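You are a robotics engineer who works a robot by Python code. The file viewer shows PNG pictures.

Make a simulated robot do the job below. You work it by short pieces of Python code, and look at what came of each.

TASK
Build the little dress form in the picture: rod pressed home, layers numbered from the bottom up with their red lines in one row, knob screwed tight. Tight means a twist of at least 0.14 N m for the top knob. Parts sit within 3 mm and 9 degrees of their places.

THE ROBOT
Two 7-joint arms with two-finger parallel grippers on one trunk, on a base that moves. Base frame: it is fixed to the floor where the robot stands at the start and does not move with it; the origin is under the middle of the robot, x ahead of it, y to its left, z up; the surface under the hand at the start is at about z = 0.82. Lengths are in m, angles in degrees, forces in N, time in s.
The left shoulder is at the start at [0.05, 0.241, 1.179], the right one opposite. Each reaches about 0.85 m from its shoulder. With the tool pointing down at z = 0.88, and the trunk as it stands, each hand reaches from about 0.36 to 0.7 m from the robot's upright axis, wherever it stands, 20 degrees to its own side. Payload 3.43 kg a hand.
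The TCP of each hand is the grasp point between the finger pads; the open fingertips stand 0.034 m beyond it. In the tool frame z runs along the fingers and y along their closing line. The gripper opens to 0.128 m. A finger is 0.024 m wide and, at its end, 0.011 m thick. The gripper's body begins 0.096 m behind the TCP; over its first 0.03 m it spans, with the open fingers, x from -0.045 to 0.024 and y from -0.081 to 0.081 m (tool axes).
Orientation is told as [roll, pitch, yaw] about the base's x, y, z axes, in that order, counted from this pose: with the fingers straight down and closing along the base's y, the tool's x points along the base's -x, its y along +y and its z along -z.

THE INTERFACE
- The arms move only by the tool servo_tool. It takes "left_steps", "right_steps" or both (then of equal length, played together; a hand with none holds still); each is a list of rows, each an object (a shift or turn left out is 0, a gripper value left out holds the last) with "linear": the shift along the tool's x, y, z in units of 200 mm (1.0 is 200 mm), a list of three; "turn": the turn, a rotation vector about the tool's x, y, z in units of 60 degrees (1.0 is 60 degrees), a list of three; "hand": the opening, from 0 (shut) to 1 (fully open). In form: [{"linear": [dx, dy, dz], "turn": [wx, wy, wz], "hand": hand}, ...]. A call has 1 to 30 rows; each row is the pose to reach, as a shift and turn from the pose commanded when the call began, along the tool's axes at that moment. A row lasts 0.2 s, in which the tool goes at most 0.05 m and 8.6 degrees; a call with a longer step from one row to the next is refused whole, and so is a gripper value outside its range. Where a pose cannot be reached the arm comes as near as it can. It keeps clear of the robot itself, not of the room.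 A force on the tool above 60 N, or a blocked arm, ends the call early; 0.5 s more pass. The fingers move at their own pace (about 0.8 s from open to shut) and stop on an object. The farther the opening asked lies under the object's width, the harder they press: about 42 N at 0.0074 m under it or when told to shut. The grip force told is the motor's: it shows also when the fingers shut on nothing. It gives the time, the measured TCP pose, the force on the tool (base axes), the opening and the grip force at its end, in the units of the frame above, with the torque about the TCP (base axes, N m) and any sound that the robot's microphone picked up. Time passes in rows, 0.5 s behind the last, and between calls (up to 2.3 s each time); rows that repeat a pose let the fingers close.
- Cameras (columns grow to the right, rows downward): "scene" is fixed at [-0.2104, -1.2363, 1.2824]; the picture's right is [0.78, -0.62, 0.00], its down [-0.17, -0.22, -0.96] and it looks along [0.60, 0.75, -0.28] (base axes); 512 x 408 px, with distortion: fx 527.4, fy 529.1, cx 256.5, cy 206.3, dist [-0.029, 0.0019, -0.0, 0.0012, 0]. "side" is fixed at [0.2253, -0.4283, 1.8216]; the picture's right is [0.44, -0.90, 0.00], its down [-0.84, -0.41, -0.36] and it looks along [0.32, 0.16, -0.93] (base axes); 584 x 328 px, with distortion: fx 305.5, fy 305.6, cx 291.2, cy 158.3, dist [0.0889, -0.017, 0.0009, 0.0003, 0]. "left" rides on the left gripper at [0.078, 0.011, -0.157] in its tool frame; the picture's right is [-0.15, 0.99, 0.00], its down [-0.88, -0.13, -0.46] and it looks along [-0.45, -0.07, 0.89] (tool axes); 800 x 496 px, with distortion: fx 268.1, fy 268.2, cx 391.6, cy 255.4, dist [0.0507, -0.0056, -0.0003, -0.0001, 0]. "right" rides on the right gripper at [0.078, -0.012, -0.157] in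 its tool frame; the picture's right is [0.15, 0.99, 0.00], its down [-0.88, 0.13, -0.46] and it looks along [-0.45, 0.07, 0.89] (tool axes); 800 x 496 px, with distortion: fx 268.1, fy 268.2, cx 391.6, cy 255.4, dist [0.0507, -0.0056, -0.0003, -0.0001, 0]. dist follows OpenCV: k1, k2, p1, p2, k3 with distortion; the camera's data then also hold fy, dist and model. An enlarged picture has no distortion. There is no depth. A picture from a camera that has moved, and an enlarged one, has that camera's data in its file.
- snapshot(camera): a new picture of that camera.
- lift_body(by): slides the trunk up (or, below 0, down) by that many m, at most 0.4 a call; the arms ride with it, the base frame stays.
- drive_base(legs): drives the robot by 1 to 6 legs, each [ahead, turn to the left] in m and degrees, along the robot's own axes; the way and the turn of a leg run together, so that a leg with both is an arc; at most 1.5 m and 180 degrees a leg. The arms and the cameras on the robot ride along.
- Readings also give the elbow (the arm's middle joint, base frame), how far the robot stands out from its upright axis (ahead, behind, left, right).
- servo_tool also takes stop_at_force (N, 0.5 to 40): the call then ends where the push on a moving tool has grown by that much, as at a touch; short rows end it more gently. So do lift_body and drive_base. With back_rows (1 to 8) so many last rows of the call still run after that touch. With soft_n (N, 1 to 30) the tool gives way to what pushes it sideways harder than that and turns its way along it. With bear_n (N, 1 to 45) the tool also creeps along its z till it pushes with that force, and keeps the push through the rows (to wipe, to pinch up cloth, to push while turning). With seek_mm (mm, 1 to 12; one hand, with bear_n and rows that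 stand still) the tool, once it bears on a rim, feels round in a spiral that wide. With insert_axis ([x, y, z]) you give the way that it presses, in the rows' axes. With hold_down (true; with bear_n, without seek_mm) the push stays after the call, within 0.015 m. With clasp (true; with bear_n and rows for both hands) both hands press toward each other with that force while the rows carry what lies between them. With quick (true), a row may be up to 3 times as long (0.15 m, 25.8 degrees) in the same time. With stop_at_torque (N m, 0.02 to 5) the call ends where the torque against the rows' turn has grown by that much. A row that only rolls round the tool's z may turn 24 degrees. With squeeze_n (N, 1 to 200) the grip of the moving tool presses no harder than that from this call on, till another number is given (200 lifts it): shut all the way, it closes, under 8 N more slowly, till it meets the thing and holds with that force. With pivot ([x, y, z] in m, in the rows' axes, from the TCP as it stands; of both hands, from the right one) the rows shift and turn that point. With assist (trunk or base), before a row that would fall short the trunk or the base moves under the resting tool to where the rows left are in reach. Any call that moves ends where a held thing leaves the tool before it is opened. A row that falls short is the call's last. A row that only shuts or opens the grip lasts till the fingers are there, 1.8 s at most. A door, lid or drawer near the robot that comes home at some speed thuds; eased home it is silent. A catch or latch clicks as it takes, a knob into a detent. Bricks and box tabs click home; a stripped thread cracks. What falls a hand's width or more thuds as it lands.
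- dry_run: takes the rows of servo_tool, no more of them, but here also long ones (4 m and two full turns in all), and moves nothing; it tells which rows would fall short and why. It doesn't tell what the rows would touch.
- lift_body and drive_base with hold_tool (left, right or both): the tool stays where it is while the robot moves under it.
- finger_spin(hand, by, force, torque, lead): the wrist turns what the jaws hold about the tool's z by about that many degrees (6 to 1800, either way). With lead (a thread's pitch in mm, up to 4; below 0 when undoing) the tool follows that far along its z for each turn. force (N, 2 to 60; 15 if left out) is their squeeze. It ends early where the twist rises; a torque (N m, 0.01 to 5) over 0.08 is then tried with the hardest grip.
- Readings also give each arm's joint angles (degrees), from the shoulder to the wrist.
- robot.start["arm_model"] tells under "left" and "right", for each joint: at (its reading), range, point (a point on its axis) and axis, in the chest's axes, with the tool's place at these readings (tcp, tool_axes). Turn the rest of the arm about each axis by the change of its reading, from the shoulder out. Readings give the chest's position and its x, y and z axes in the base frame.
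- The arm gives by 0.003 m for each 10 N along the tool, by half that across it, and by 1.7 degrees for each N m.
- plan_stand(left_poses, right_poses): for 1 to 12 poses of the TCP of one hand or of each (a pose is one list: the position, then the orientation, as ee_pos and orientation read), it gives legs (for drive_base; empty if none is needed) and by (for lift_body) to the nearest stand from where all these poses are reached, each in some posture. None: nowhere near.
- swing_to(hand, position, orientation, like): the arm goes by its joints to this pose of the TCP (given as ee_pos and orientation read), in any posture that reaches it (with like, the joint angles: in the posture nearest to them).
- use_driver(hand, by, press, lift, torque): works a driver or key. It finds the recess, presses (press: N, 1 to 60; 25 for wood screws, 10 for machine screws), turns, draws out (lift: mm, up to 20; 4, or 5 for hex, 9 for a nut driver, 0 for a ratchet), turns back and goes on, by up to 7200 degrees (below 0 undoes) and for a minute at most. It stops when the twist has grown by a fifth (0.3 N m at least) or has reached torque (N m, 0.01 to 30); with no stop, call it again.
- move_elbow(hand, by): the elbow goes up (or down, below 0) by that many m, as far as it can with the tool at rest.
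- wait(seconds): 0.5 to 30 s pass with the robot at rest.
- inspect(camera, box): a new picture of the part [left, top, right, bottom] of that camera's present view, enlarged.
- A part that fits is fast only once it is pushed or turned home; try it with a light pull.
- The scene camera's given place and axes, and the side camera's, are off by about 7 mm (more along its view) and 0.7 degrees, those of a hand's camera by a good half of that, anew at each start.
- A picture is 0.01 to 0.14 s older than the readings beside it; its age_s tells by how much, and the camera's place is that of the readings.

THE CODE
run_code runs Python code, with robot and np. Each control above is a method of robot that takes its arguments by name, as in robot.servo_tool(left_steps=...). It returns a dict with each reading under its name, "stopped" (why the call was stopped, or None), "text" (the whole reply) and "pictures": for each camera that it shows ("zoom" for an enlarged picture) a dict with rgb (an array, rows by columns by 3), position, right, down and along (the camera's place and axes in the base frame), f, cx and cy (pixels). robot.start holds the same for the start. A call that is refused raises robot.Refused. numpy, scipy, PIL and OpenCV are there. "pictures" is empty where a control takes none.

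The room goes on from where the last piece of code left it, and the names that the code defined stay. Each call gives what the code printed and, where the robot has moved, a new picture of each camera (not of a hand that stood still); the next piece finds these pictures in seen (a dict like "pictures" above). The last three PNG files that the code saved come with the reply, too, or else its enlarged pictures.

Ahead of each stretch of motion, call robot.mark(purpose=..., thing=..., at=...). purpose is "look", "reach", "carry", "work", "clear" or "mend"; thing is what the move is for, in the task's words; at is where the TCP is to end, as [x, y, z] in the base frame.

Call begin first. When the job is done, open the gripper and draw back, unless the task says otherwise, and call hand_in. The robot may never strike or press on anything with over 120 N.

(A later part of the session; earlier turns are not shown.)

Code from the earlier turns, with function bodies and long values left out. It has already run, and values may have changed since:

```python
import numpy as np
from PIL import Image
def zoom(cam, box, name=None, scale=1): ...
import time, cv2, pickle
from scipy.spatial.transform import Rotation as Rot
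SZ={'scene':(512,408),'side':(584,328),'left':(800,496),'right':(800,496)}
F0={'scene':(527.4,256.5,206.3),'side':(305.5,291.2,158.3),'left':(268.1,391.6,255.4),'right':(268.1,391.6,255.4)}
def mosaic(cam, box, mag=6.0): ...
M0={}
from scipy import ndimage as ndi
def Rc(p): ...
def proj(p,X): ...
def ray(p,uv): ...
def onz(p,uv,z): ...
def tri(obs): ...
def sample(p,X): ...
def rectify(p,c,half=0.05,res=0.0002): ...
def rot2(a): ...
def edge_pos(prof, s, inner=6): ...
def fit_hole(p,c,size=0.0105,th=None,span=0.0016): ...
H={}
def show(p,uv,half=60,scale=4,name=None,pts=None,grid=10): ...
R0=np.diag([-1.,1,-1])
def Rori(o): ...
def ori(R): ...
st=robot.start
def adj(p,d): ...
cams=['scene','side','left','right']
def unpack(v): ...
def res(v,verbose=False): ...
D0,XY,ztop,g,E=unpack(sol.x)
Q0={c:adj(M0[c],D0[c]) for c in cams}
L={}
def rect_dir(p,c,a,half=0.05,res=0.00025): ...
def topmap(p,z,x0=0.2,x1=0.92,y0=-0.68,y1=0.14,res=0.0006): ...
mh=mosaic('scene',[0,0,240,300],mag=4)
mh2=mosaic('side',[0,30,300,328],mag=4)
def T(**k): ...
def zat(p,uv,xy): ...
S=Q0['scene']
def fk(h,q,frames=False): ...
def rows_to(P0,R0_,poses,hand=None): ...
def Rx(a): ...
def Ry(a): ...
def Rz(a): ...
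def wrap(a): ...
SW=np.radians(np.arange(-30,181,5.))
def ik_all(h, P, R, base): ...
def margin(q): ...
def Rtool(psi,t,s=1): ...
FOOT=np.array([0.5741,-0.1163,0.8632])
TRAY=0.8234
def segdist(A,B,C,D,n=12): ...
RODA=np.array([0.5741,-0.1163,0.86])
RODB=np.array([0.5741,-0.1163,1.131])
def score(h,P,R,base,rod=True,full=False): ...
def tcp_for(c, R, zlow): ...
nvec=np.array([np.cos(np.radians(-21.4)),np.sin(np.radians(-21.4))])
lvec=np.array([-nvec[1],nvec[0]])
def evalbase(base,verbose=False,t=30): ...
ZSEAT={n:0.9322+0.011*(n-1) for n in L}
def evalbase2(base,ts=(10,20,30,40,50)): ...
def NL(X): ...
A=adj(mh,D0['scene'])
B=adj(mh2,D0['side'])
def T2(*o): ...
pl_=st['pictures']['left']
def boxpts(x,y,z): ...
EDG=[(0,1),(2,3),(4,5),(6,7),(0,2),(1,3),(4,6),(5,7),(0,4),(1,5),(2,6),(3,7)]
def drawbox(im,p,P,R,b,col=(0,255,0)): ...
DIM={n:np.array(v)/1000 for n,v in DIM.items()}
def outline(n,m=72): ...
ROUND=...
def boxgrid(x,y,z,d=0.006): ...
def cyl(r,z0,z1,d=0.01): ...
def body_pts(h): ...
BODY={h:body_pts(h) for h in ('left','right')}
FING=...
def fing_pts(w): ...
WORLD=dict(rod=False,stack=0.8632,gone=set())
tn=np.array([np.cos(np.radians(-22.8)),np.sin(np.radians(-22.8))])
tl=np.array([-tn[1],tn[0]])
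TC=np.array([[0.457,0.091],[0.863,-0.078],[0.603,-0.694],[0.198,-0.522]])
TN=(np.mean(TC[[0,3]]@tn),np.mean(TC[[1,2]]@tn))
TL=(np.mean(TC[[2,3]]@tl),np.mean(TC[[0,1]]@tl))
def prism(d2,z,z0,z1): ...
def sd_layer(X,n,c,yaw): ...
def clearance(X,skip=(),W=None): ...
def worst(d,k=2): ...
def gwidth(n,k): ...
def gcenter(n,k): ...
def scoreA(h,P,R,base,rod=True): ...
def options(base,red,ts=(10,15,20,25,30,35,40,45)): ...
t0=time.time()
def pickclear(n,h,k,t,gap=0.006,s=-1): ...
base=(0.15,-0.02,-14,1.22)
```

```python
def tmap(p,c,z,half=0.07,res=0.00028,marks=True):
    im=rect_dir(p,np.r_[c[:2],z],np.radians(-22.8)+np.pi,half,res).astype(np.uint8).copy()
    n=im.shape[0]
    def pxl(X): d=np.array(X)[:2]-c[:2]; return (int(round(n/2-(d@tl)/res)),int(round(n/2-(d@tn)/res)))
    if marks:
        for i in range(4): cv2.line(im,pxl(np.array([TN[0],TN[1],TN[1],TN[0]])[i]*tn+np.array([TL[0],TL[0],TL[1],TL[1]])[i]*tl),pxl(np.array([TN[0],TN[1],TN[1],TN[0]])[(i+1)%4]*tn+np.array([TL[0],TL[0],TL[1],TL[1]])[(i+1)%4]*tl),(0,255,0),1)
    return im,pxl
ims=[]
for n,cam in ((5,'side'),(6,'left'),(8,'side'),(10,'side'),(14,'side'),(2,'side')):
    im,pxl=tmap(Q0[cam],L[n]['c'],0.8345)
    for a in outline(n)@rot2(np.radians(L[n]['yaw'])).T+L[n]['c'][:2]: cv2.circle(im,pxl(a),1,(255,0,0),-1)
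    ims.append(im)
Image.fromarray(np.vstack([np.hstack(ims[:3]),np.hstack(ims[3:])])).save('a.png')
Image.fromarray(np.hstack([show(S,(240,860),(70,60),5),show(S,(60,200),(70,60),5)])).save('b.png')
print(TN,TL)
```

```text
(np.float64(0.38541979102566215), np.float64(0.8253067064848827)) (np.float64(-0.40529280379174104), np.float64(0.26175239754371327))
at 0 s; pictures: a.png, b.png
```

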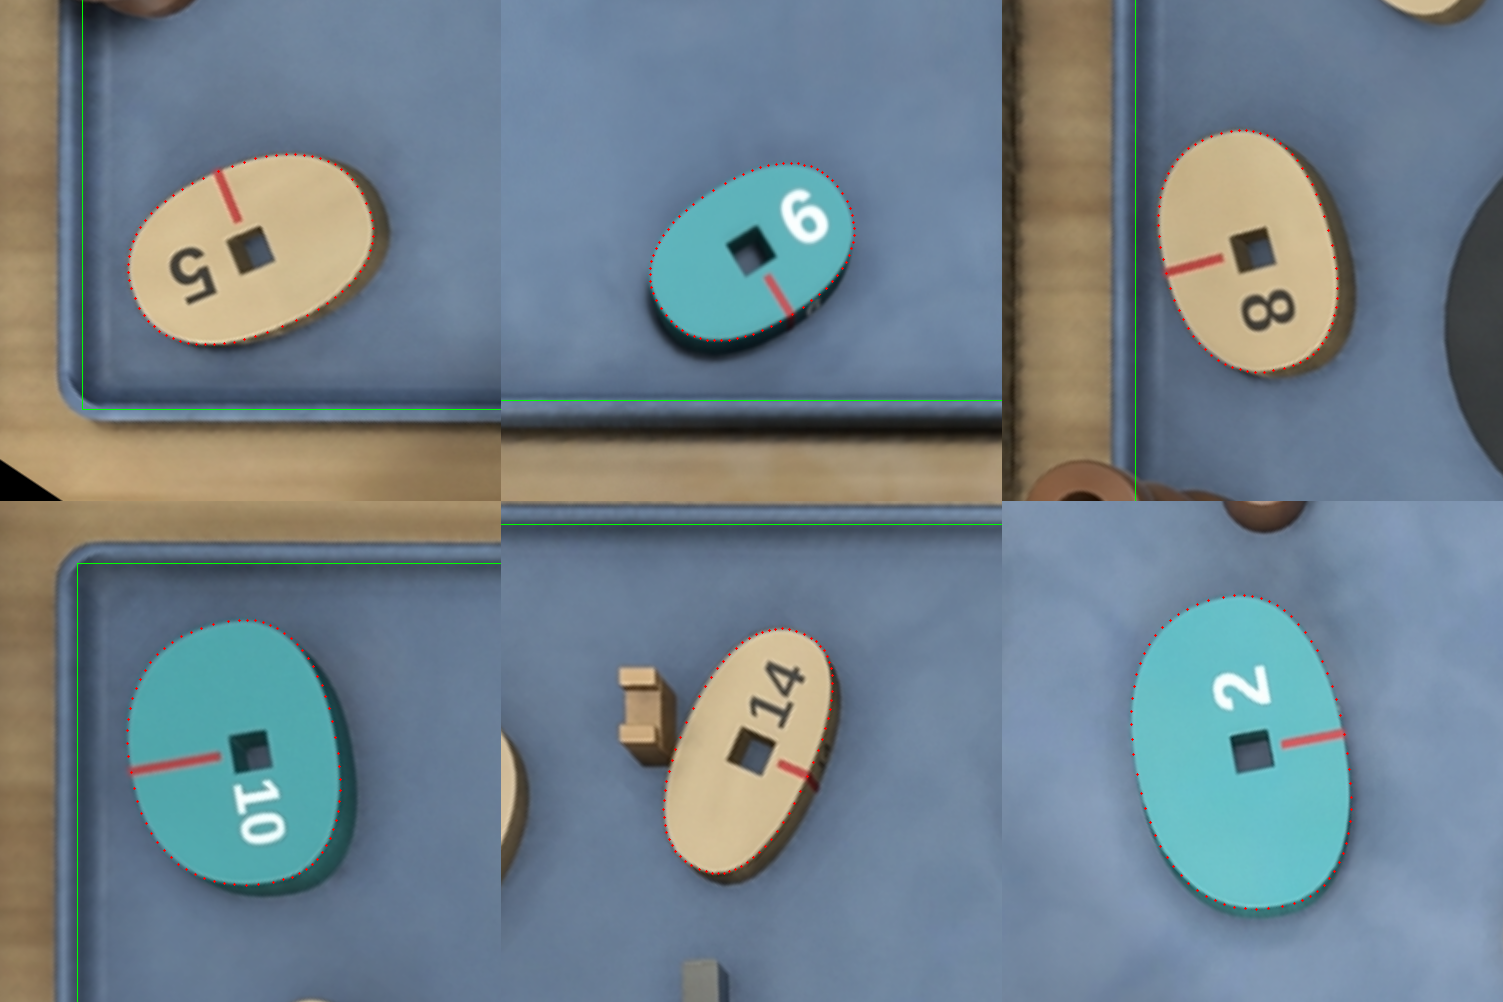

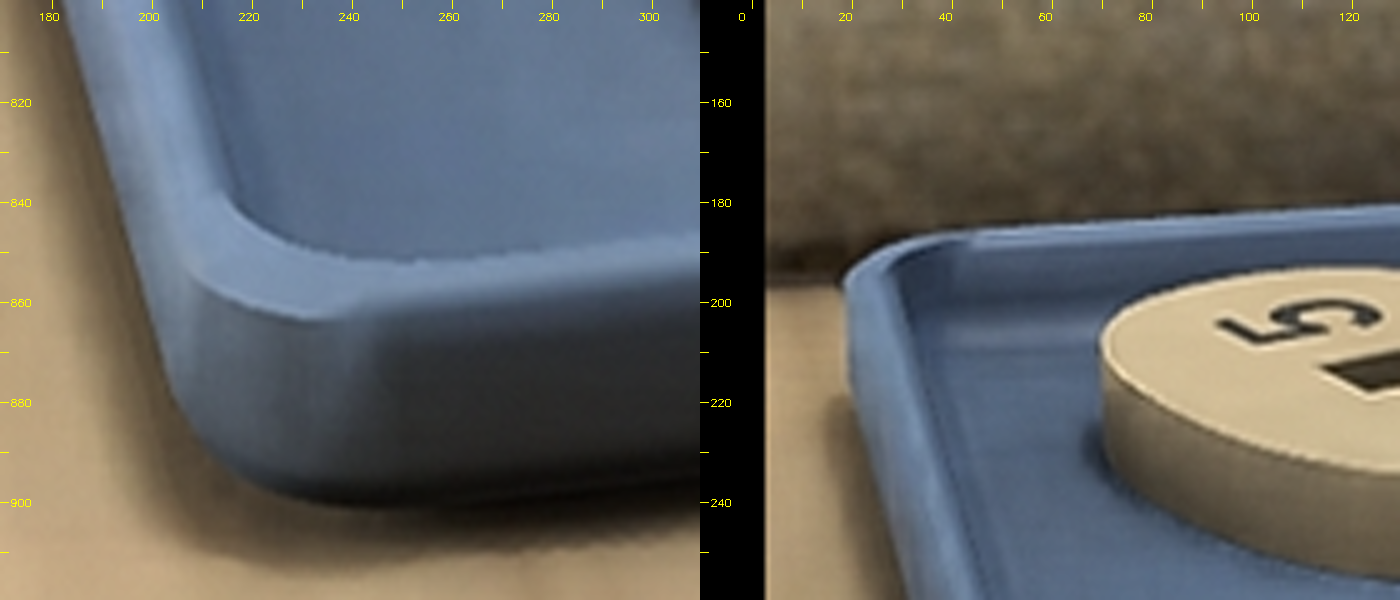

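```python
TN=(0.3869,0.8253)
import inspect as _i
def rimfix(out,X):
    low=X[X[:,2]<0.92]
    if len(low):
        a=low[:,:2]@tn; b=low[:,:2]@tl
        ins=np.minimum(np.minimum(a-TN[0],TN[1]-a),np.minimum(b-TL[0],TL[1]-b))
        out['rim']=prism(np.abs(ins+0.003)-0.003,low[:,2],0,0.836).min()
    return out
_cl=clearance
def clearance(X,skip=(),W=None): return rimfix(_cl(X,skip,W),X)
def grip_geom(n,d):
    o=outline(n,720)@rot2(np.radians(d))  # coordinates along heading (u) and closing (v)
    i,j=o[:,1].argmax(),o[:,1].argmin()
    return o[i,1]-o[j,1],(o[i,1]+o[j,1])/2,o[i,0],o[j,0]
def grasp_rel(n,d,t,s=-1,z0=0.002,c=None,yaw=None,zb=None,back=0.004):
    w,vc,u1,u2=grip_geom(n,d); c=L[n]['c'] if c is None else c; yaw=L[n]['yaw'] if yaw is None else yaw; zb=TRAY if zb is None else zb
    psi=yaw+d; R=Rtool(psi,t,s); tt=np.radians(t)
    if t<15: back=max(back,0.012-abs(u1-u2)/2-t/15*0.008)
    u=min(u1,u2)-back-(0.034*np.sin(tt)-0.012*np.cos(tt))
    P=np.r_[c[:2]+rot2(np.radians(psi))@[u,vc],zb+z0+0.034*np.cos(tt)+0.012*np.sin(tt)]
    return P,R,w
DS=[d for d in range(0,360,5)]
GEO={}
t0=time.time()
for n in L:
    W=dict(rod=True,stack=ZSEAT[n],gone=set(range(1,n))|{'leg','washer'})
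    for d in DS:
        w,vc,u1,u2=grip_geom(n,d)
        if abs(u1-u2)>0.0105: continue
        for t in (10,20,25,30,35,40):
            if t<(35 if n==1 else 20 if n<8 else 0): continue
            P,R,w=grasp_rel(n,d,t)
            cf=worst(clearance(fing_pts(w)@R.T+P,skip=(n,'tray'),W=W),1)[0]
            cb=worst(clearance(BODY['left']@R.T+P,skip=(n,'tray'),W=W),1)[0]
            GEO[n,d,t]=(cf,cb,round(abs(u1-u2)*1000))
print(time.time()-t0)
for n in (5,6,8,10,14): print(n,[(d,GEO[n,d,20][0][1],GEO[n,d,20][1][1],GEO[n,d,20][2]) for d in DS if (n,d,20) in GEO and GEO[n,d,20][0][1]>2])
```

```text
4.679159164428711
5 [(20, 3.6, 55.6, 8), (90, 4.5, 33.1, 0), (185, 2.6, 18.5, 0), (190, 3.3, 18.5, 3), (195, 2.7, 16.7, 5), (270, 8.5, 11.3, 0)]
6 [(0, 2.7, 6.2, 0), (85, 5.9, 55.5, 9), (90, 9.0, 57.3, 0), (95, 7.0, 66.4, 9), (155, 21.4, 89.6, 9), (160, 19.5, 88.1, 6), (165, 17.5, 85.8, 4), (170, 15.7, 82.8, 2), (175, 13.8, 80.3, 0), (180, 11.3, 78.8, 0), (185, 8.9, 77.8, 0), (190, 6.1, 77.7, 2), (195, 3.3, 78.1, 4), (265, 5.3, 28.3, 9), (270, 3.3, 23.4, 0), (275, 6.2, 17.5, 9), (335, 21.0, 0.3, 9), (340, 16.4, 1.0, 6), (345, 12.3, 0.5, 4), (350, 8.4, 0.5, 2), (355, 5.0, 2.7, 0)]
8 [(0, 3.4, -21.3, 0), (155, 10.9, 11.3, 10), (160, 15.9, 11.3, 7), (165, 20.8, 11.3, 4), (170, 18.5, 11.3, 2), (175, 16.1, 11.3, 0), (180, 13.0, 11.3, 0), (185, 9.3, 11.3, 0), (190, 5.4, 11.3, 2), (335, 10.6, -29.4, 10), (340, 13.1, -29.1, 7), (345, 15.2, -29.1, 4), (350, 11.1, -29.4, 2), (355, 6.8, -26.4, 0)]
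10 [(0, 4.0, 65.6, 0), (5, 4.2, 70.0, 2), (10, 5.1, 70.9, 0), (15, 6.2, 67.9, 1), (20, 7.2, 66.5, 3), (25, 5.0, 66.4, 6), (30, 3.2, 66.3, 8), (85, 2.7, 24.6, 10), (90, 3.0, 22.0, 0), (145, 4.1, 11.3, 10), (150, 3.8, 11.3, 8), (155, 3.7, 11.3, 6), (160, 3.8, 11.7, 3), (165, 4.2, 12.7, 1), (170, 4.7, 14.1, 0), (175, 3.5, 13.8, 2), (180, 2.2, 14.2, 0), (195, 2.1, 12.3, 1), (200, 3.6, 12.2, 3), (205, 5.6, 12.3, 6), (210, 5.3, 12.8, 8), (215, 2.1, 13.8, 10), (265, 2.6, 30.2, 10), (325, 3.9, 72.6, 10), (330, 2.9, 73.4, 8), (335, 2.4, 75.1, 6), (340, 2.5, 70.3, 3), (345, 3.3, 64.8, 1), (350, 4.7, 65.4, 0), (355, 4.2, 65.6, 2)]
14 [(0, 17.4, 55.2, 0), (5, 16.2, 56.9, 3), (10, 15.4, 59.4, 6), (15, 15.6, 62.7, 10), (165, 15.9, 105.4, 10), (170, 16.1, 100.1, 6), (175, 14.1, 95.3, 3), (180, 13.2, 91.3, 0), (185, 13.5, 88.5, 3), (190, 14.4, 86.1, 6), (195, 15.5, 83.8, 10), (345, 14.3, 48.6, 10), (350, 18.2, 50.5, 6), (355, 17.8, 52.7, 3)]
at 0 s; pictures: none, as the robot has not moved
```

```python
def options2(base,reds=(0,1)):
    pk={}
    for (n,d,t),(cf,cb,du) in GEO.items():
        if cf[1]<3.5 or cb[1]<10: continue
        if du>7 and n not in(10,5): continue
        P,R,w=grasp_rel(n,d,t)
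        for h in ('left','right'):
            m1,q1=scoreA(h,P,R,base)
            if q1 is None or m1.max()<5: continue
            m1=np.minimum(m1,scoreA(h,P+[0,0,0.06],R,base)[0])
            pk[n,d,t,h]=(np.sort(m1)[-3],q1[m1.argmax(),6])
    pl={}; out={r:{n:[] for n in L} for r in reds}
    for (n,d,t,h),(s1,j7) in pk.items():
        if s1<5: continue
        for red in reds:
            key=(h,(90*red+d)%360,t)
            if key not in pl:
                R2=Rtool(-27.1+key[1],t,-1); m2,q2=scoreA(h,tcp_for(FOOT,R2,1.142),R2,base,False); m3,_=scoreA(h,tcp_for(FOOT,R2,0.95),R2,base,False)
                pl[key]=(min(np.sort(m2)[-3],np.sort(m3)[-3]),q2[m2.argmax(),6] if q2 is not None else 0)
            s2,k7=pl[key]; dpsi=float(wrap(-27.1+90*red-L[n]['yaw']))
            if abs(k7-j7)>215: continue
            cf,cb,du=GEO[n,d,t]
            val=min(s1,s2,28)-1.2*du-2.5*max(0,9-cf[1])
            out[red][n].append((round(float(val)),int(min(s1,s2)),h[0],d,t,int(k7-j7),cf[1],du))
    return {r:{n:sorted(v,reverse=True) for n,v in o.items()} for r,o in out.items()}
t0=time.time(); OP={}
for base in [(0.15,-0.02,-14,1.22),(0.17,0.02,-14,1.22),(0.17,0.0,-22,1.22),(0.19,0.05,-20,1.22),(0.17,0.03,-5,1.22)]:
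    OP[base]=options2(base,(0,1,2,3))
    for red in range(4):
        o=OP[base][red]; print(base,red,[o[n][0][0] if o[n] else None for n in L])
print(time.time()-t0)
```

```text
(0.15, -0.02, -14, 1.22) 0 [20, 28, 20, 24, 18, 12, 25, 15, 28, -3, 19, 28, 26, 19, 28]
(0.15, -0.02, -14, 1.22) 1 [28, 26, 23, 28, 4, 18, 26, 28, 28, 8, 24, 13, 16, 0, 27]
(0.15, -0.02, -14, 1.22) 2 [3, 25, 28, 24, 4, 20, 25, 28, 28, 10, 26, 7, 4, 24, 28]
(0.15, -0.02, -14, 1.22) 3 [-15, 28, 20, 28, 12, 12, 28, 15, 24, -17, 28, 27, 23, 28, 28]
(0.17, 0.02, -14, 1.22) 0 [19, 28, 20, 25, 18, 4, 27, 15, 28, -1, 24, 27, 24, 20, 28]
(0.17, 0.02, -14, 1.22) 1 [27, 28, 25, 28, 3, 14, 27, 28, 28, 8, 25, 19, 17, 16, 25]
(0.17, 0.02, -14, 1.22) 2 [5, 27, 28, 25, 4, 16, 27, 28, 27, 10, 28, 11, 9, 25, 27]
(0.17, 0.02, -14, 1.22) 3 [-12, 28, 20, 28, 13, 12, 28, 13, 25, -18, 28, 26, 24, 28, 28]
(0.17, 0.0, -22, 1.22) 0 [22, 28, 24, 20, 18, 11, 26, 18, 28, 8, 25, 28, 28, 17, 28]
(0.17, 0.0, -22, 1.22) 1 [28, 27, 25, 21, -1, 14, 26, 28, 28, 13, 25, 17, 17, 0, 28]
(0.17, 0.0, -22, 1.22) 2 [-1, 25, 28, 25, 10, 23, 25, 28, 28, 8, 27, 12, 10, 25, 28]
(0.17, 0.0, -22, 1.22) 3 [-14, 28, 24, 28, 13, 11, 28, 13, 25, 4, 28, 24, 25, 28, 28]
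(0.19, 0.05, -20, 1.22) 0 [21, 28, 22, 22, 17, 3, 28, 17, 28, 7, 28, 28, 23, 19, 28]
(0.19, 0.05, -20, 1.22) 1 [28, 28, 26, 23, 2, 15, 28, 28, 28, 12, 24, 19, 21, 11, 27]
(0.19, 0.05, -20, 1.22) 2 [2, 21, 28, 27, 12, 18, 26, 28, 28, 8, 27, 17, 13, 26, 28]
(0.19, 0.05, -20, 1.22) 3 [-11, 26, 22, 28, 15, 11, 28, 12, 26, -17, 28, 26, 23, 28, 28]
(0.17, 0.03, -5, 1.22) 0 [15, 23, 16, 22, 12, 3, 22, 7, 28, 10, 24, 21, 23, 22, 26]
(0.17, 0.03, -5, 1.22) 1 [19, 23, 22, 24, 12, 10, 24, 28, 26, 10, 24, 15, 18, 13, 6]
(0.17, 0.03, -5, 1.22) 2 [10, 22, 23, 22, -3, 20, 22, 24, 23, 11, 28, 9, 10, 26, 26]
(0.17, 0.03, -5, 1.22) 3 [-10, 25, 18, 24, 10, 20, 25, 7, 26, -9, 28, 22, 22, 28, 28]
19.983301877975464
at 0 s; pictures: none, as the robot has not moved
```

```python
base=(0.17,0.0,-22,1.22)
for red in (0,):
    for n in L:
        seen_=set(); lst=[]
        for x in OP[base][red][n]:
            key=(x[2],round(x[3]/45))
            if key in seen_: continue
            seen_.add(key); lst.append(x)
        print(n,lst[:4])
# rod options
RC=np.array([0.516,-0.205])+0.0006*np.array([np.sin(np.radians(-21.2)),-np.cos(np.radians(-21.2))]); RH=-21.4
ru=-np.array([np.cos(np.radians(RH)),np.sin(np.radians(RH)),0]); ROD_END=np.r_[RC,TRAY+0.005]-0.1486*ru
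print(ROD_END)
def rod_frame(u,side):  # z=u (to stud), x=side
    return np.stack([side,np.cross(u,side),u],1)
RodR0=rod_frame(ru,np.array([0,0,1.]))
def rod_grasp(t,s,along=0.15):
    R=Rtool(RH,t,s); tt=np.radians(t); c=ROD_END+along*ru
    P=c+ru*(0.034*np.sin(tt)-0.012*np.cos(tt)+(0.012 if t<5 else 0.007)); P[2]=TRAY+0.0015+0.034*np.cos(tt)+0.012*np.sin(tt)
    return P,R
for h in ('left','right'):
  for t in (0,15,30,45):
    for s in (1,-1):
        P,R=rod_grasp(t,s); m1,q1=scoreA(h,P,R,base,False)
        line=[]
        for j in range(4):
            a=np.radians(-27.1+90*j); Rr_=rod_frame(np.array([0,0,1.]),np.array([np.cos(a),np.sin(a),0])); D=Rr_@RodR0.T
            P2=FOOT+[0,0,-0.01]+D@(P-ROD_END); m2,q2=scoreA(h,P2,D@R,base,False)
            if q2 is not None and m2.max()>5: line.append((round(-27.1+90*j),int(np.sort(m2)[-3]),q2[m2.argmax()].round().astype(int).tolist()))
        print(h,t,s,int(np.sort(m1)[-3]),q1[m1.argmax()].round().astype(int).tolist(),line)
```

```text
1 [(22, 22, 'r', 5, 35, 110, 20.1, 1), (16, 17, 'r', 355, 35, 97, 14.4, 1)]
2 [(28, 40, 'r', 90, 20, -37, 36.0, 0), (24, 28, 'r', 10, 25, -31, 9.7, 3), (23, 22, 'r', 355, 20, -28, 9.0, 0), (12, 12, 'r', 175, 20, -20, 9.0, 0)]
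3 [(24, 23, 'r', 90, 20, -158, 29.8, 0), (12, 12, 'r', 175, 20, -141, 46.1, 0)]
4 [(20, 21, 'r', 355, 20, 192, 33.1, 1), (17, 17, 'r', 0, 20, 194, 34.1, 0), (-7, 0, 'r', 270, 20, 139, 6.5, 0), (-99, -99, 'r', 180, 40, -133, 33.7, 0)]
5 [(18, 28, 'r', 90, 25, 2, 4.8, 0), (-7, 16, 'r', 20, 20, 2, 3.6, 8)]
6 [(11, 11, 'r', 175, 20, -202, 13.8, 0), (-18, -4, 'r', 270, 25, 198, 3.8, 0)]
7 [(26, 28, 'r', 10, 20, -42, 9.4, 2), (18, 17, 'r', 355, 20, -33, 16.8, 0), (12, 16, 'r', 165, 20, -51, 18.1, 4)]
8 [(18, 18, 'l', 185, 10, -111, 9.2, 0)]
9 [(28, 31, 'r', 90, 10, 102, 98.8, 0), (27, 28, 'r', 10, 25, 134, 93.3, 1), (24, 23, 'r', 355, 10, 101, 92.7, 0), (14, 13, 'l', 270, 30, -117, 93.9, 0)]
10 [(8, 22, 'l', 210, 10, -81, 6.8, 8), (5, 16, 'l', 170, 10, -66, 4.7, 0), (-1, 9, 'l', 350, 10, -55, 4.7, 0), (-2, 22, 'l', 325, 20, -71, 3.9, 10)]
11 [(25, 25, 'r', 90, 10, -80, 16.3, 0), (19, 22, 'r', 15, 10, -79, 23.5, 3), (18, 19, 'r', 170, 10, -80, 18.2, 1), (7, 8, 'r', 355, 10, -73, 15.0, 1)]
12 [(28, 33, 'r', 90, 35, 92, 20.2, 0), (17, 18, 'r', 175, 10, 25, 11.5, 1), (6, 7, 'r', 5, 10, 55, 9.2, 1), (4, 6, 'r', 355, 10, 54, 8.6, 1)]
13 [(28, 27, 'r', 90, 25, 99, 66.2, 0), (14, 13, 'r', 0, 40, 169, 35.9, 0), (6, 11, 'r', 355, 40, 169, 36.0, 4), (2, 6, 'r', 175, 25, 48, 45.0, 4)]
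14 [(17, 17, 'r', 180, 10, -85, 13.8, 0)]
15 [(28, 33, 'l', 270, 20, 71, 43.8, 0), (28, 28, 'l', 0, 10, 54, 32.1, 0), (27, 29, 'l', 355, 10, 55, 32.4, 1), (7, 6, 'l', 90, 10, 43, 42.9, 0)]
[ 0.65413792 -0.25978008  0.8284    ]
left 0 1 25 [69, 2, -88, 85, -111, 89, -97] [(63, 52, [35, 48, -52, 92, -31, 62, -97]), (153, 11, [31, 27, -95, 130, 118, 95, 81])]
left 0 -1 25 [69, 2, -88, 85, -111, 89, 83] [(63, 52, [35, 48, -52, 92, -31, 62, 83]), (153, 11, [31, 27, -95, 130, 118, 95, -99])]
left 15 1 24 [71, 3, -96, 97, -125, 88, -83] [(63, 44, [29, 43, -33, 100, -60, 68, -71]), (153, 5, [34, 24, -89, 138, 139, 103, 72])]
left 15 -1 24 [71, 3, -96, 97, -125, 88, 97] [(63, 44, [29, 43, -33, 100, -60, 68, 109]), (153, 5, [34, 24, -89, 138, 139, 103, -108])]
left 30 1 21 [72, 0, -105, 105, -139, 91, -68] [(63, 38, [38, 44, -36, 106, -73, 73, -55])]
left 30 -1 21 [72, 0, -105, 105, -139, 91, 112] [(63, 38, [38, 44, -36, 106, -73, 73, 125])]
left 45 1 11 [76, -8, -119, 107, -149, 97, -52] [(63, 34, [52, 44, -46, 109, -81, 78, -41])]
left 45 -1 11 [76, -8, -119, 107, -149, 97, 128] [(63, 34, [61, 49, -59, 109, -75, 70, 137])]
right 0 1 35 [82, 23, -104, 103, -101, 75, -98] [(243, 40, [19, 32, -36, 104, -61, 47, -78])]
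right 0 -1 35 [82, 23, -104, 103, -101, 75, 82] [(243, 40, [19, 32, -36, 104, -61, 47, 102])]
right 15 1 28 [73, 26, -98, 116, -126, 84, -87] [(243, 32, [22, 30, -31, 111, -86, 58, -52])]
right 15 -1 28 [73, 26, -98, 116, -126, 84, 93] [(243, 32, [22, 30, -31, 111, -86, 58, 128])]
right 30 1 19 [79, 22, -114, 125, -143, 84, -66] [(153, 5, [107, -16, -114, 119, -127, 105, 143]), (243, 28, [29, 25, -29, 115, -102, 75, -34])]
right 30 -1 19 [79, 22, -114, 125, -143, 84, 114] [(153, 5, [107, -16, -114, 119, -127, 105, -37]), (243, 28, [79, 48, -93, 115, -69, 28, 141])]
right 45 1 8 [89, 4, -136, 127, -154, 90, -38] [(153, 15, [108, -6, -106, 118, -117, 95, 131]), (243, 29, [46, 26, -42, 115, -105, 82, -20])]
right 45 -1 8 [89, 4, -136, 127, -154, 90, 142] [(153, 15, [108, -6, -106, 118, -117, 95, -49]), (243, 17, [112, 36, -122, 115, -57, 24, 149])]
at 0 s; pictures: none, as the robot has not moved
```

```python
def key(P,psi,t,tw=None,w=None,slow=1.0,polar=False):
    return dict(P=np.array(P,float),psi=float(psi),t=float(t),tw=float(psi+180 if tw is None else tw),w=w,slow=slow,polar=polar)
def tv(psi,t): a=np.radians(psi); return t*np.array([np.sin(a),-np.cos(a)])
def Rof(v,tw): return Rot.from_rotvec(np.radians([v[0],v[1],0])).as_matrix()@Rz(tw)@R0
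def decomp(R,near):
    z=R[:,2]; t=np.degrees(np.arccos(np.clip(-z[2],-1,1))); psi=np.degrees(np.arctan2(z[1],z[0]))
    M=Rot.from_rotvec(np.radians(np.r_[tv(psi,t),0])).as_matrix().T@R@R0.T; tw=np.degrees(np.arctan2(M[1,0],M[0,0]))
    return psi,t,near+float(wrap(tw-near))
def keyR(P,R,near,**k):
    psi,t,tw=decomp(R,near); return key(P,psi,t,tw,**k)
VM,WM=0.046,8.0
def metric(Y):
    Rs=Rot.from_rotvec(np.radians(np.c_[Y[:,3:5],0*Y[:,0]]))*Rot.from_euler('z',Y[:,5:6],degrees=True)
    da=np.degrees((Rs[:-1].inv()*Rs[1:]).magnitude()); dp=np.linalg.norm(np.diff(Y[:,:3],axis=0),axis=1)
    return np.r_[0,np.cumsum(np.maximum(np.maximum(dp/VM,da/WM),1e-9)*Y[1:,7])]
def build(keys,sig=0.7,ease=2.0,nrows=None):
    Y=[]; w=keys[0]['w']
    for a,b in zip(keys[:-1],keys[1:]):
        u=np.linspace(0,1,41)[:,None]; w2=w if b['w'] is None else b['w']
        if b['polar']:
            dps=b['psi']-a['psi']; dtw=b['tw']-a['tw']; dps=dtw+float(wrap(dps-dtw))
            V=np.array([tv(a['psi']+dps*x,a['t']+(b['t']-a['t'])*x) for x in u[:,0]])
        else: V=tv(a['psi'],a['t'])*(1-u)+tv(b['psi'],b['t'])*u
        seg=np.c_[a['P']*(1-u)+b['P']*u,V,a['tw']*(1-u)+b['tw']*u,w*(1-u)+w2*u,b['slow']+0*u]; w=w2
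        Y.append(seg if not Y else seg[1:])
    Y=np.vstack(Y); s=metric(Y); g=np.linspace(0,s[-1],max(int(s[-1]/0.05),20))
    Y=np.stack([np.interp(g,s,Y[:,i]) for i in range(8)],1)
    if sig>0:
        sg=min(sig/(g[1]-g[0]),len(g)/8); k=int(4*sg)+1
        pad=np.vstack([2*Y[0]-Y[k:0:-1],Y,2*Y[-1]-Y[-2:-k-2:-1]]); Y=ndi.gaussian_filter1d(pad,sg,axis=0,truncate=3.9)[k:-k]
    s=metric(Y); S_=s[-1]; e=min(ease,np.sqrt(S_*ease)); N=nrows or int(np.ceil(S_+e)); 
    tt=np.linspace(0,N,N*20+1); v=np.minimum(1,np.minimum(tt,N-tt)/min(max(e,0.5),N/2)); c=np.cumsum(v); c=(c-c[0])/(c[-1]-c[0])*S_
    sr=c[20::20]; Z=np.stack([np.interp(sr,s,Y[:,i]) for i in range(7)],1)
    return dict(Z=Z,Y=Y,keys=keys)
def poses(pa,which='Z',step=1): return [(y[:3],Rof(y[3:5],y[5])) for y in pa[which][::step]]
def check(h,pa,held=None,skip=(),W=None,step=4):
    best={}
    for y in np.vstack([pa['Y'][::step],pa['Y'][-1:]]):
        R=Rof(y[3:5],y[5]); X=np.vstack([BODY[h],fing_pts(y[6])])@R.T+y[:3]
        for k,v in clearance(X,skip,W).items(): best[k]=min(best.get(k,9),v)
        if held is not None:
            for k,v in clearance(held@R.T+y[:3],tuple(skip)+('tray',),W).items(): best['held-%s'%k]=min(best.get('held-%s'%k,9),v)
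    return best
def dp_arm(h,ps,base,q0=None,rod=True):
    V=None; hist=[]
    for P,R in ps:
        m,q=scoreA(h,P,R,base,rod)
        if q is None: return -99,None
        if V is None:
            V=m.copy()
            if q0 is not None: V=np.where(np.abs(q-q0)[:,[0,1,2,3,4,6]].max(1)<25,np.maximum(V,5),-99)
            bk=None
        else:
            d=np.abs(q[:,None,:]-qp[None,:,:]).max(-1); C=np.where(d<30,V[None,:]-d*0.002,-99); bk=C.argmax(1); V=np.minimum(C.max(1),m+ (C.max(1)-np.floor(C.max(1)))*0)
        hist.append((q,bk)); qp=q
    i=V.argmax(); out=[]
    for q,bk in hist[::-1]:
        out.append(np.r_[np.degrees(SW[i]),q[i]]); 
        if bk is not None: i=bk[i]
    return V.max(),np.array(out[::-1])
for z in (1.18,1.22):
    base=(0.169,-0.011,-22,z); o=options2(base,(0,))[0]; print(z,[o[n][0][:5] if o[n] else None for n in L])
    for h in ('left','right'):
        print(h,'knob',[(tw,int(scoreA(h,np.r_[FOOT[:2],1.172],Rz(tw)@R0,base,False)[0].max())) for tw in (90,180,270)])
    print('knob pick',[(tw,int(scoreA('right',np.r_[ROUND['knob'][0][:2],0.861],Rz(tw)@R0,base,False)[0].max())) for tw in (90,180,270)])
```

```text
1.18 [(19, 23, 'r', 10, 35), (28, 38, 'r', 90, 25), (20, 20, 'r', 90, 20), (20, 20, 'r', 0, 20), (16, 26, 'r', 90, 25), (6, 8, 'r', 170, 20), (22, 24, 'r', 10, 20), (13, 13, 'l', 185, 10), (28, 28, 'r', 90, 10), (8, 18, 'l', 350, 10), (23, 22, 'r', 90, 10), (28, 31, 'r', 90, 40), (24, 23, 'r', 90, 20), (12, 11, 'r', 180, 10), (28, 30, 'l', 270, 20)]
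left knob [(90, 25), (180, 25), (270, 0)]
right knob [(90, 21), (180, 21), (270, 21)]
knob pick [(90, 31), (180, 31), (270, 31)]
1.22 [(20, 21, 'r', 5, 35), (28, 39, 'r', 90, 20), (23, 23, 'r', 90, 20), (21, 22, 'r', 355, 20), (16, 26, 'r', 90, 25), (12, 12, 'r', 175, 20), (26, 26, 'r', 5, 20), (19, 18, 'l', 185, 10), (28, 30, 'r', 90, 10), (8, 23, 'l', 210, 10), (24, 23, 'r', 90, 10), (28, 32, 'r', 90, 35), (28, 28, 'r', 90, 25), (17, 17, 'r', 180, 10), (28, 33, 'l', 270, 20)]
left knob [(90, 30), (180, 30), (270, 2)]
right knob [(90, 23), (180, 23), (270, 23)]
knob pick [(90, 27), (180, 27), (270, 27)]
at 0 s; pictures: none, as the robot has not moved
```

```python
BASE=(0.169,-0.011,-22,1.219)
def fut2cur(P,R,b=BASE): 
    M=Rz(-b[2]); return M@(P-np.array([b[0],b[1],b[3]]))+np.array([0,0,1.179]),M@R
def cur2fut(P,R,b=BASE):
    M=Rz(b[2]); return M@(P-np.array([0,0,1.179]))+np.array([b[0],b[1],b[3]]),M@R
def rod_place(P,R,z,xy=FOOT[:2],head=62.9):
    a=np.radians(head); D=rod_frame(np.array([0,0,1.]),np.array([np.cos(a),np.sin(a),0]))@RodR0.T
    return np.r_[xy,z]+D@(P-ROD_END),D@R
Pl,Rl=cur2fut(np.array(st['left_ee_pos']),Rori(st['left_orientation']))
Pg,Rg=rod_grasp(25,-1,0.155)
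ROD_PTS=(np.array([ROD_END+a*ru for a in np.linspace(0,0.299,30)])-Pg)@Rg
for near in (-200,160):
    k0=keyR(Pl,Rl,-22,w=0.128); k1=keyR(Pg+[0,0,0.07],Rg,near,w=0.03); k2=keyR(Pg,Rg,near,slow=2)
    pa1=build([k0,k1,k2]); m,qs=dp_arm('left',poses(pa1),BASE,np.array(st['left_joint angles']),False)
    print(near,len(pa1['Z']),m,worst(check('left',pa1),3)); 
    if qs is not None: print(qs[::6].round())
    if m>0: good=near; pa_a=pa1
Pp,Rp=rod_place(Pg,Rg,0.875)
k0=keyR(Pg,Rg,good,w=0.01); k1=keyR(Pg+[0,0,0.06],Rg,good); k3=keyR(Pp+[0,0,0.05],Rp,good-60); k4=keyR(Pp,Rp,good-60,slow=2)
print(k3)
pa2=build([k0,k1,k3,k4]); print(len(pa2['Z']),worst(check('left',pa2,ROD_PTS),4), min((ROD_PTS@R.T+P)[:,2].min() for P,R in poses(pa2)[3:]))
m,qs=dp_arm('left',poses(pa_a)+poses(pa2),BASE,np.array(st['left_joint angles']),False); print(m); print(qs[::5].round())
ps=[fut2cur(*p) for p in (poses(pa_a)[1::2]+poses(pa2)[1::2]+[rod_place(Pg,Rg,0.83)])]
print(len(ps),robot.dry_run(left_steps=rows_to(np.array(st['left_ee_pos']),Rori(st['left_orientation']),ps))['text'])
```

```text
-200 28 -99.0 [('tray', 1.5), ('foot', 17.6), (9, 48.1)]
[[-30.  50. -63.  -9. 104. 101. 153. 160.]
 [-30.  29. -59. -25. 110. 112. 144. 126.]
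 [-30.  13. -51. -35. 113. 122. 131.  89.]
 [-30.   2. -43. -40. 114. 129. 117.  51.]
 [ 10.  20. -12. -54. 110. 168. 116.  50.]]
160 28 24.49167268682675 [('tray', 1.5), ('foot', 17.6), (9, 48.1)]
[[ 125.  135.   12.  -98.  104.  -47.   83.  -92.]
 [ 115.  122.   10.  -94.  110.  -66.   83.  -36.]
 [ 110.  112.    7.  -96.  113.  -84.   82.   19.]
 [ 100.   97.    4.  -98.  114. -104.   87.   71.]
 [  95.   85.    2. -105.  110. -123.   87.  114.]]
{'P': array([ 0.58885322, -0.08746967,  1.09049333]), 'psi': -117.1, 't': 65.0, 'tw': 242.89999999999998, 'w': None, 'slow': 1.0, 'polar': False}
20 [('tray', 1.5), ('held-foot', 11.8), ('held-rim', 17.9), ('held-14', 23.0)] 0.8749999999999997
20.374556697312237
[[ 125.  135.   12.  -98.  104.  -47.   83.  -92.]
 [ 120.  127.   11.  -97.  109.  -61.   80.  -47.]
 [ 110.  114.    8.  -94.  113.  -79.   83.    1.]
 [ 105.  105.    6.  -97.  114.  -94.   84.   45.]
 [ 100.   95.    3. -100.  113. -109.   87.   88.]
 [  90.   79.    2. -104.  108. -129.   89.  112.]
 [  85.   80.    9.  -95.  115. -125.   90.  113.]
 [  55.   53.   27.  -56.  124. -120.   91.  113.]
 [  55.   48.   41.  -40.  118.  -90.   76.  122.]
 [  55.   39.   46.  -32.  107.  -66.   73.  125.]]
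25 left hand would fall short: row 13, 14, 15, 16, 17, 18, 19, 20, 21, 22, 23, 24, 25 (row 13: joint 7 at its end (1 is at the shoulder); short by 0.011 m and 80.0 degrees; another posture of the arm reaches the last pose; with assist the robot looks for a place from which the rows are in reach)
at 0 s; pictures: scene, side
```

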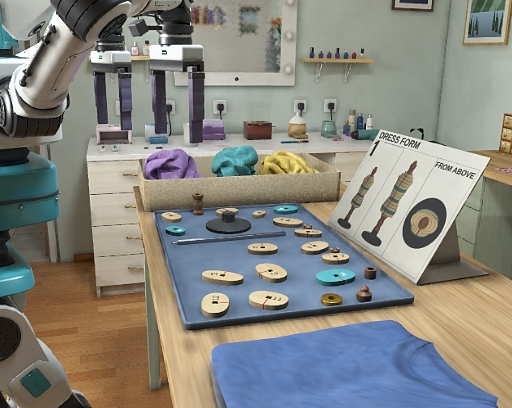

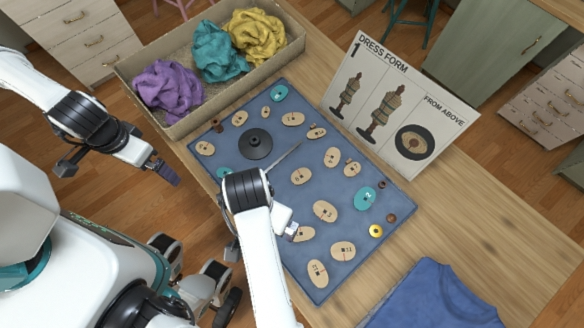

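```python
def rows_to(P0,R0_,ps,hand=None):
    rows=[]; prev=np.zeros(3)
    for k,(P,R) in enumerate(ps):
        rv=Rot.from_matrix(R0_.T@R).as_rotvec(); a=np.linalg.norm(rv)
        if a>1e-6:
            c=[rv+2*np.pi*j*rv/a for j in (0,-1,1)]; rv=min(c,key=lambda x:np.linalg.norm(x-prev))
        prev=rv
        r={'linear':(R0_.T@(P-P0)/0.2).tolist(),'turn':(rv/np.radians(60)).tolist()}
        if hand is not None and hand[k] is not None: r['hand']=float(np.clip(hand[k],0,1))
        rows.append(r)
    return rows
rows=rows_to(np.array(st['left_ee_pos']),Rori(st['left_orientation']),ps)
print(np.round([r['turn'] for r in rows],2)[8:])
print(robot.dry_run(left_steps=rows)['text'])
```

```text
[[ 0.35 -0.16 -2.18]
 [ 0.44 -0.13 -2.43]
 [ 0.53 -0.09 -2.67]
 [ 0.63 -0.02 -2.89]
 [ 0.65 -0.01 -2.94]
 [ 0.65 -0.01 -2.94]
 [ 0.64  0.03 -2.96]
 [ 0.55  0.31 -3.14]
 [ 0.38  0.61 -3.3 ]
 [ 0.14  0.9  -3.43]
 [-0.18  1.19 -3.51]
 [-0.58  1.46 -3.53]
 [-1.08  1.67 -3.47]
 [-1.64  1.8  -3.31]
 [-2.    1.83 -3.15]
 [-2.    1.83 -3.15]
 [-2.    1.83 -3.15]]
every row is in reach
at 0 s; pictures: scene, side
```

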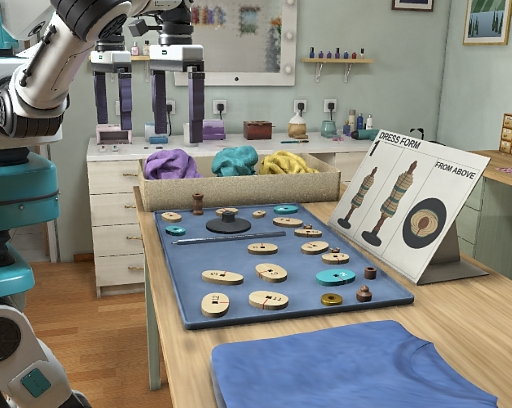

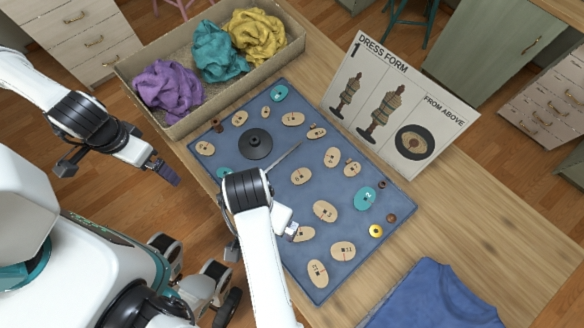

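```python
LOG=[]; NOW={}
def upd(r):
    NOW.update({k:v for k,v in r.items() if k not in('pictures',)}); LOG.append({k:v for k,v in r.items() if k!='pictures'}); return r
upd(st)
robot.mark(purpose='reach',thing='rod',at=[0.449,-0.135,1.178])
r=upd(robot.lift_body(by=0.04)); print(r['stopped'],r['chest position'])
r=upd(robot.drive_base(legs=[[0.11,0],[0.06,-22]])); print(r['text'])
```

```text
None [-0.0007, -0.0002, 1.2192]
time: 3.7
left_ee_pos: [0.4487, -0.1378, 1.1772]
left_orientation: [-0.1, 0.0, -22.1]
left_ft_force: [0.1, 0.4, -0.8]
left_moment: [-0.01, 0.0, -0.03]
left_width: 0.1281
left_gripper_force: 0.0
left_joint angles: [115.8, 11.5, -78.2, 103.7, -61.1, 99.1, -82.6]
left_elbow: [0.5791, 0.1277, 1.3555]
right_ee_pos: [0.3342, -0.4207, 1.1927]
right_orientation: [0.0, 0.0, -22.4]
right_ft_force: [0.2, 0.1, 0.9]
right_moment: [0.03, 0.0, -0.02]
right_width: 0.1281
right_gripper_force: 0.1
right_joint angles: [-2.0, 121.2, 30.6, 120.0, -49.2, 95.3, -138.7]
right_elbow: [0.0465, -0.5029, 1.3874]
trunk travel left (down, up): [-0.39, 0.011]
robot x, y, heading: [0.172, -0.0128, -22.4]
stands out: [0.389, 0.28, 0.337, 0.575]
chest position: [0.1704, -0.012, 1.2202]
chest axes: [[0.9251, -0.3797, -0.0002], [0.3797, 0.9251, 0.0], [0.0001, -0.0001, 1.0]]
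at 4 s; pictures: scene, right, left, side
```

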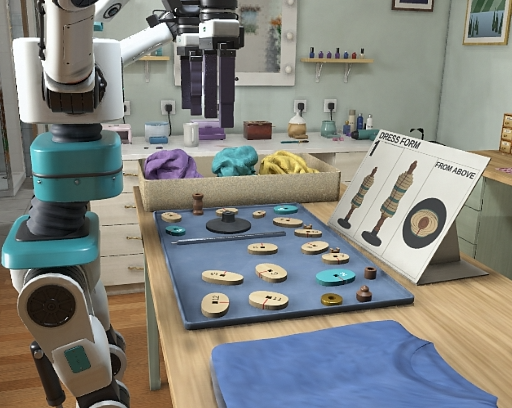

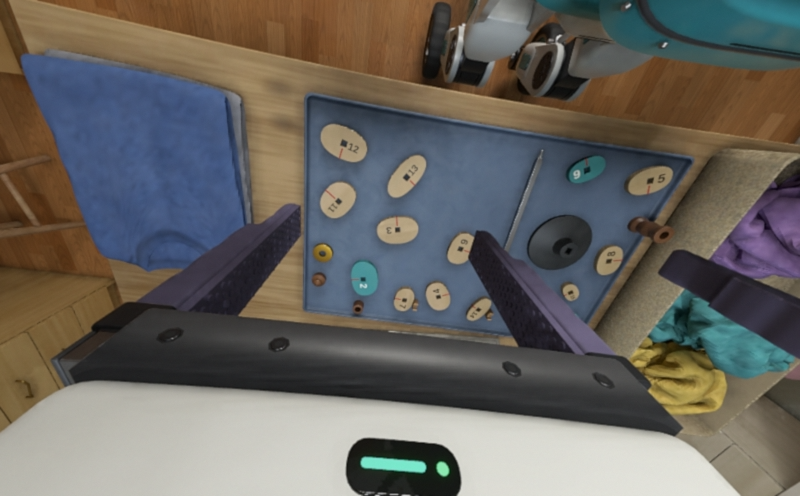

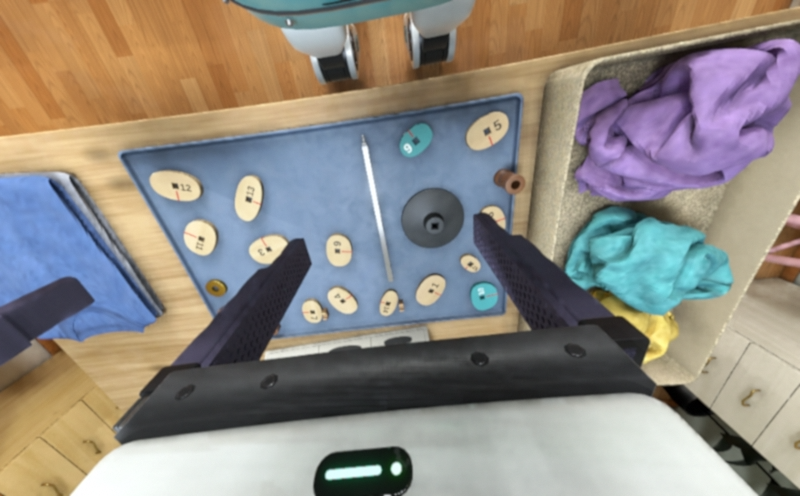

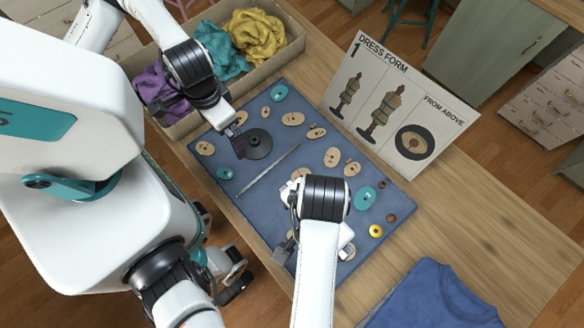

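```python
def meas(h): return np.array(NOW[h+'_ee_pos']),Rori(NOW[h+'_orientation'])
for h in ('left','right'):
    P,R=meas(h)
    for k in range(2):
        p=robot.snapshot(camera=h)['pictures'][h]; print(h,p['position'],(R.T@(p['position']-P)).round(4),(R.T@Rc(p)).round(4).ravel())
    Pf,Rf=fk(h,NOW[h+'_joint angles']); C=np.array(NOW['chest axes']); print(C@Pf+NOW['chest position'],P)
DC=dict(D0)
def look(cam,X,mag=6.0,raw=False):
    # one enlarged picture centred on world point X
    p=robot.snapshot(camera=cam)['pictures'][cam] if cam in('left','right') else st['pictures'][cam]
    q=adj(p,DC[cam]); v=(np.asarray(X)-q['position'])@Rc(q); x,y=v[0]/v[2],v[1]/v[2]; k=p['dist']; r2=x*x+y*y; s=1+k[0]*r2+k[1]*r2*r2
    u,vv=p['f']*x*s+p['cx'],p['fy']*y*s+p['cy']; W,H_=SZ[cam]; tw,th=W/mag,H_/mag
    if v[2]<0 or not(0<u<W and 0<vv<H_): return None
    l=min(max(u-tw/2,0),W-tw); t=min(max(vv-th/2,0),H_-th)
    z=robot.inspect(camera=cam,box=[int(round(l)),int(round(t)),int(round(l+tw)),int(round(t+th))])['pictures']['zoom']; z['cam']=cam
    return z if raw else dict(adj(z,DC[cam]),raw={k:v for k,v in z.items() if k!='rgb'})
def nrm(p,uv): return np.array([(uv[0]-p['cx'])/p['f'],(uv[1]-p['cy'])/p['f']])
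VIEWS=[]
for c in cams:
    VIEWS.append(dict(cam=c,raw={k:v for k,v in M0[c].items() if k!='rgb'},obs={n:nrm(M0[c],H[c,n]) for n in L if (c,n) in H},f=M0[c]['f'],ee=(np.array(st[c+'_ee_pos']),Rori(st[c+'_orientation'])) if c in('left','right') else None))
def add_view(cam,ns,verbose=True):
    v=dict(cam=cam,obs={},f=F0[cam][0]*4,ee=meas(cam) if cam in('left','right') else None)
    for n in ns:
        p=look(cam,L[n]['c'])
        if p is None: continue
        try: c,th,size,cor=fit_hole(p,L[n]['c'])
        except Exception as e: print(n,'fail'); continue
        dth=(np.degrees(th)-L[n]['yaw']+45)%90-45; ok=abs(size-0.0106)<0.0006 and abs(dth)<2.5
        if verbose: print(cam,n,((c-L[n]['c'])*1000).round(1)[:2],round(dth,1),round(size*1000,2),ok)
        if ok: v['obs'][n]=nrm(p,proj(p,c)); v['raw']=p['raw']
    if v['obs']: VIEWS.append(v)
add_view('left',[1,2,3,4,5,6,7,9,10,11,12,13,14,15]); add_view('right',[2,3,4,5,6,7,8,11,12,13,15])
```

```text
left [ 0.3802 -0.0968  1.3334] [ 0.0789  0.0119 -0.1562] [-0.1496 -0.8796 -0.4516  0.9888 -0.1325 -0.0694  0.0012 -0.4568  0.8895]
left [ 0.3802 -0.0968  1.3334] [ 0.0789  0.0119 -0.1562] [-0.1496 -0.8796 -0.4516  0.9888 -0.1325 -0.0694  0.0012 -0.4568  0.8895]
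[0.45731434 0.09370463 1.17956161] [ 0.4487 -0.1378  1.1772]
right [ 0.2585 -0.4019  1.348 ] [ 0.0772 -0.0115 -0.1553] [ 1.460e-01 -8.802e-01 -4.516e-01  9.893e-01  1.295e-01  6.750e-02
 -9.000e-04 -4.566e-01  8.897e-01]
right [ 0.2585 -0.4019  1.348 ] [ 0.0772 -0.0115 -0.1553] [ 1.460e-01 -8.802e-01 -4.516e-01  9.893e-01  1.295e-01  6.750e-02
 -9.000e-04 -4.566e-01  8.897e-01]
[ 0.57439804 -0.18828641  1.19348547] [ 0.3342 -0.4207  1.1927]
left 1 [0.2 0.1] -0.9 10.63 True
left 2 [3.9 0.9] 8.8 14.35 False
left 3 [ 0.  -0.3] 0.1 10.54 True
left 4 [-0.  -0.1] -0.2 10.6 True
left 5 [-0.   0.3] 0.3 10.67 True
left 6 [-0.1  0.4] -0.2 10.73 True
left 7 [ 0.2 -0.2] -0.8 10.45 True
left 9 [ 0.1 -0. ] 0.1 10.7 True
left 10 [0.2 0.1] -0.3 10.66 True
left 11 [-0.3 -0.4] 0.0 10.52 True
left 12 [-0.4 -0.3] -0.1 10.67 True
left 13 [-0.2 -0.1] -0.3 10.69 True
left 14 [0.3 0. ] 0.1 10.45 True
left 15 [0.2 0.1] -1.9 10.43 True
right 2 [1.7 0.6] -0.8 10.73 True
right 3 [2.  0.6] -0.3 10.67 True
right 4 [1.9 0.4] -0.5 10.7 True
right 5 [2.8 0.5] 0.2 10.64 True
right 6 [2.6 0.5] -0.3 10.79 True
right 7 [1.9 0.4] 0.2 10.55 True
right 8 [2.8 0.3] -0.1 10.74 True
right 11 [1.9 0.9] 0.1 10.62 True
right 12 [2.1 1. ] -0.3 10.68 True
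right 13 [2.1 0.7] -0.2 10.72 True
right 15 [2.7 0.3] -2.0 10.49 True
at 4 s; pictures: 142_zoom.png, 144_zoom.png, 146_zoom.png
```

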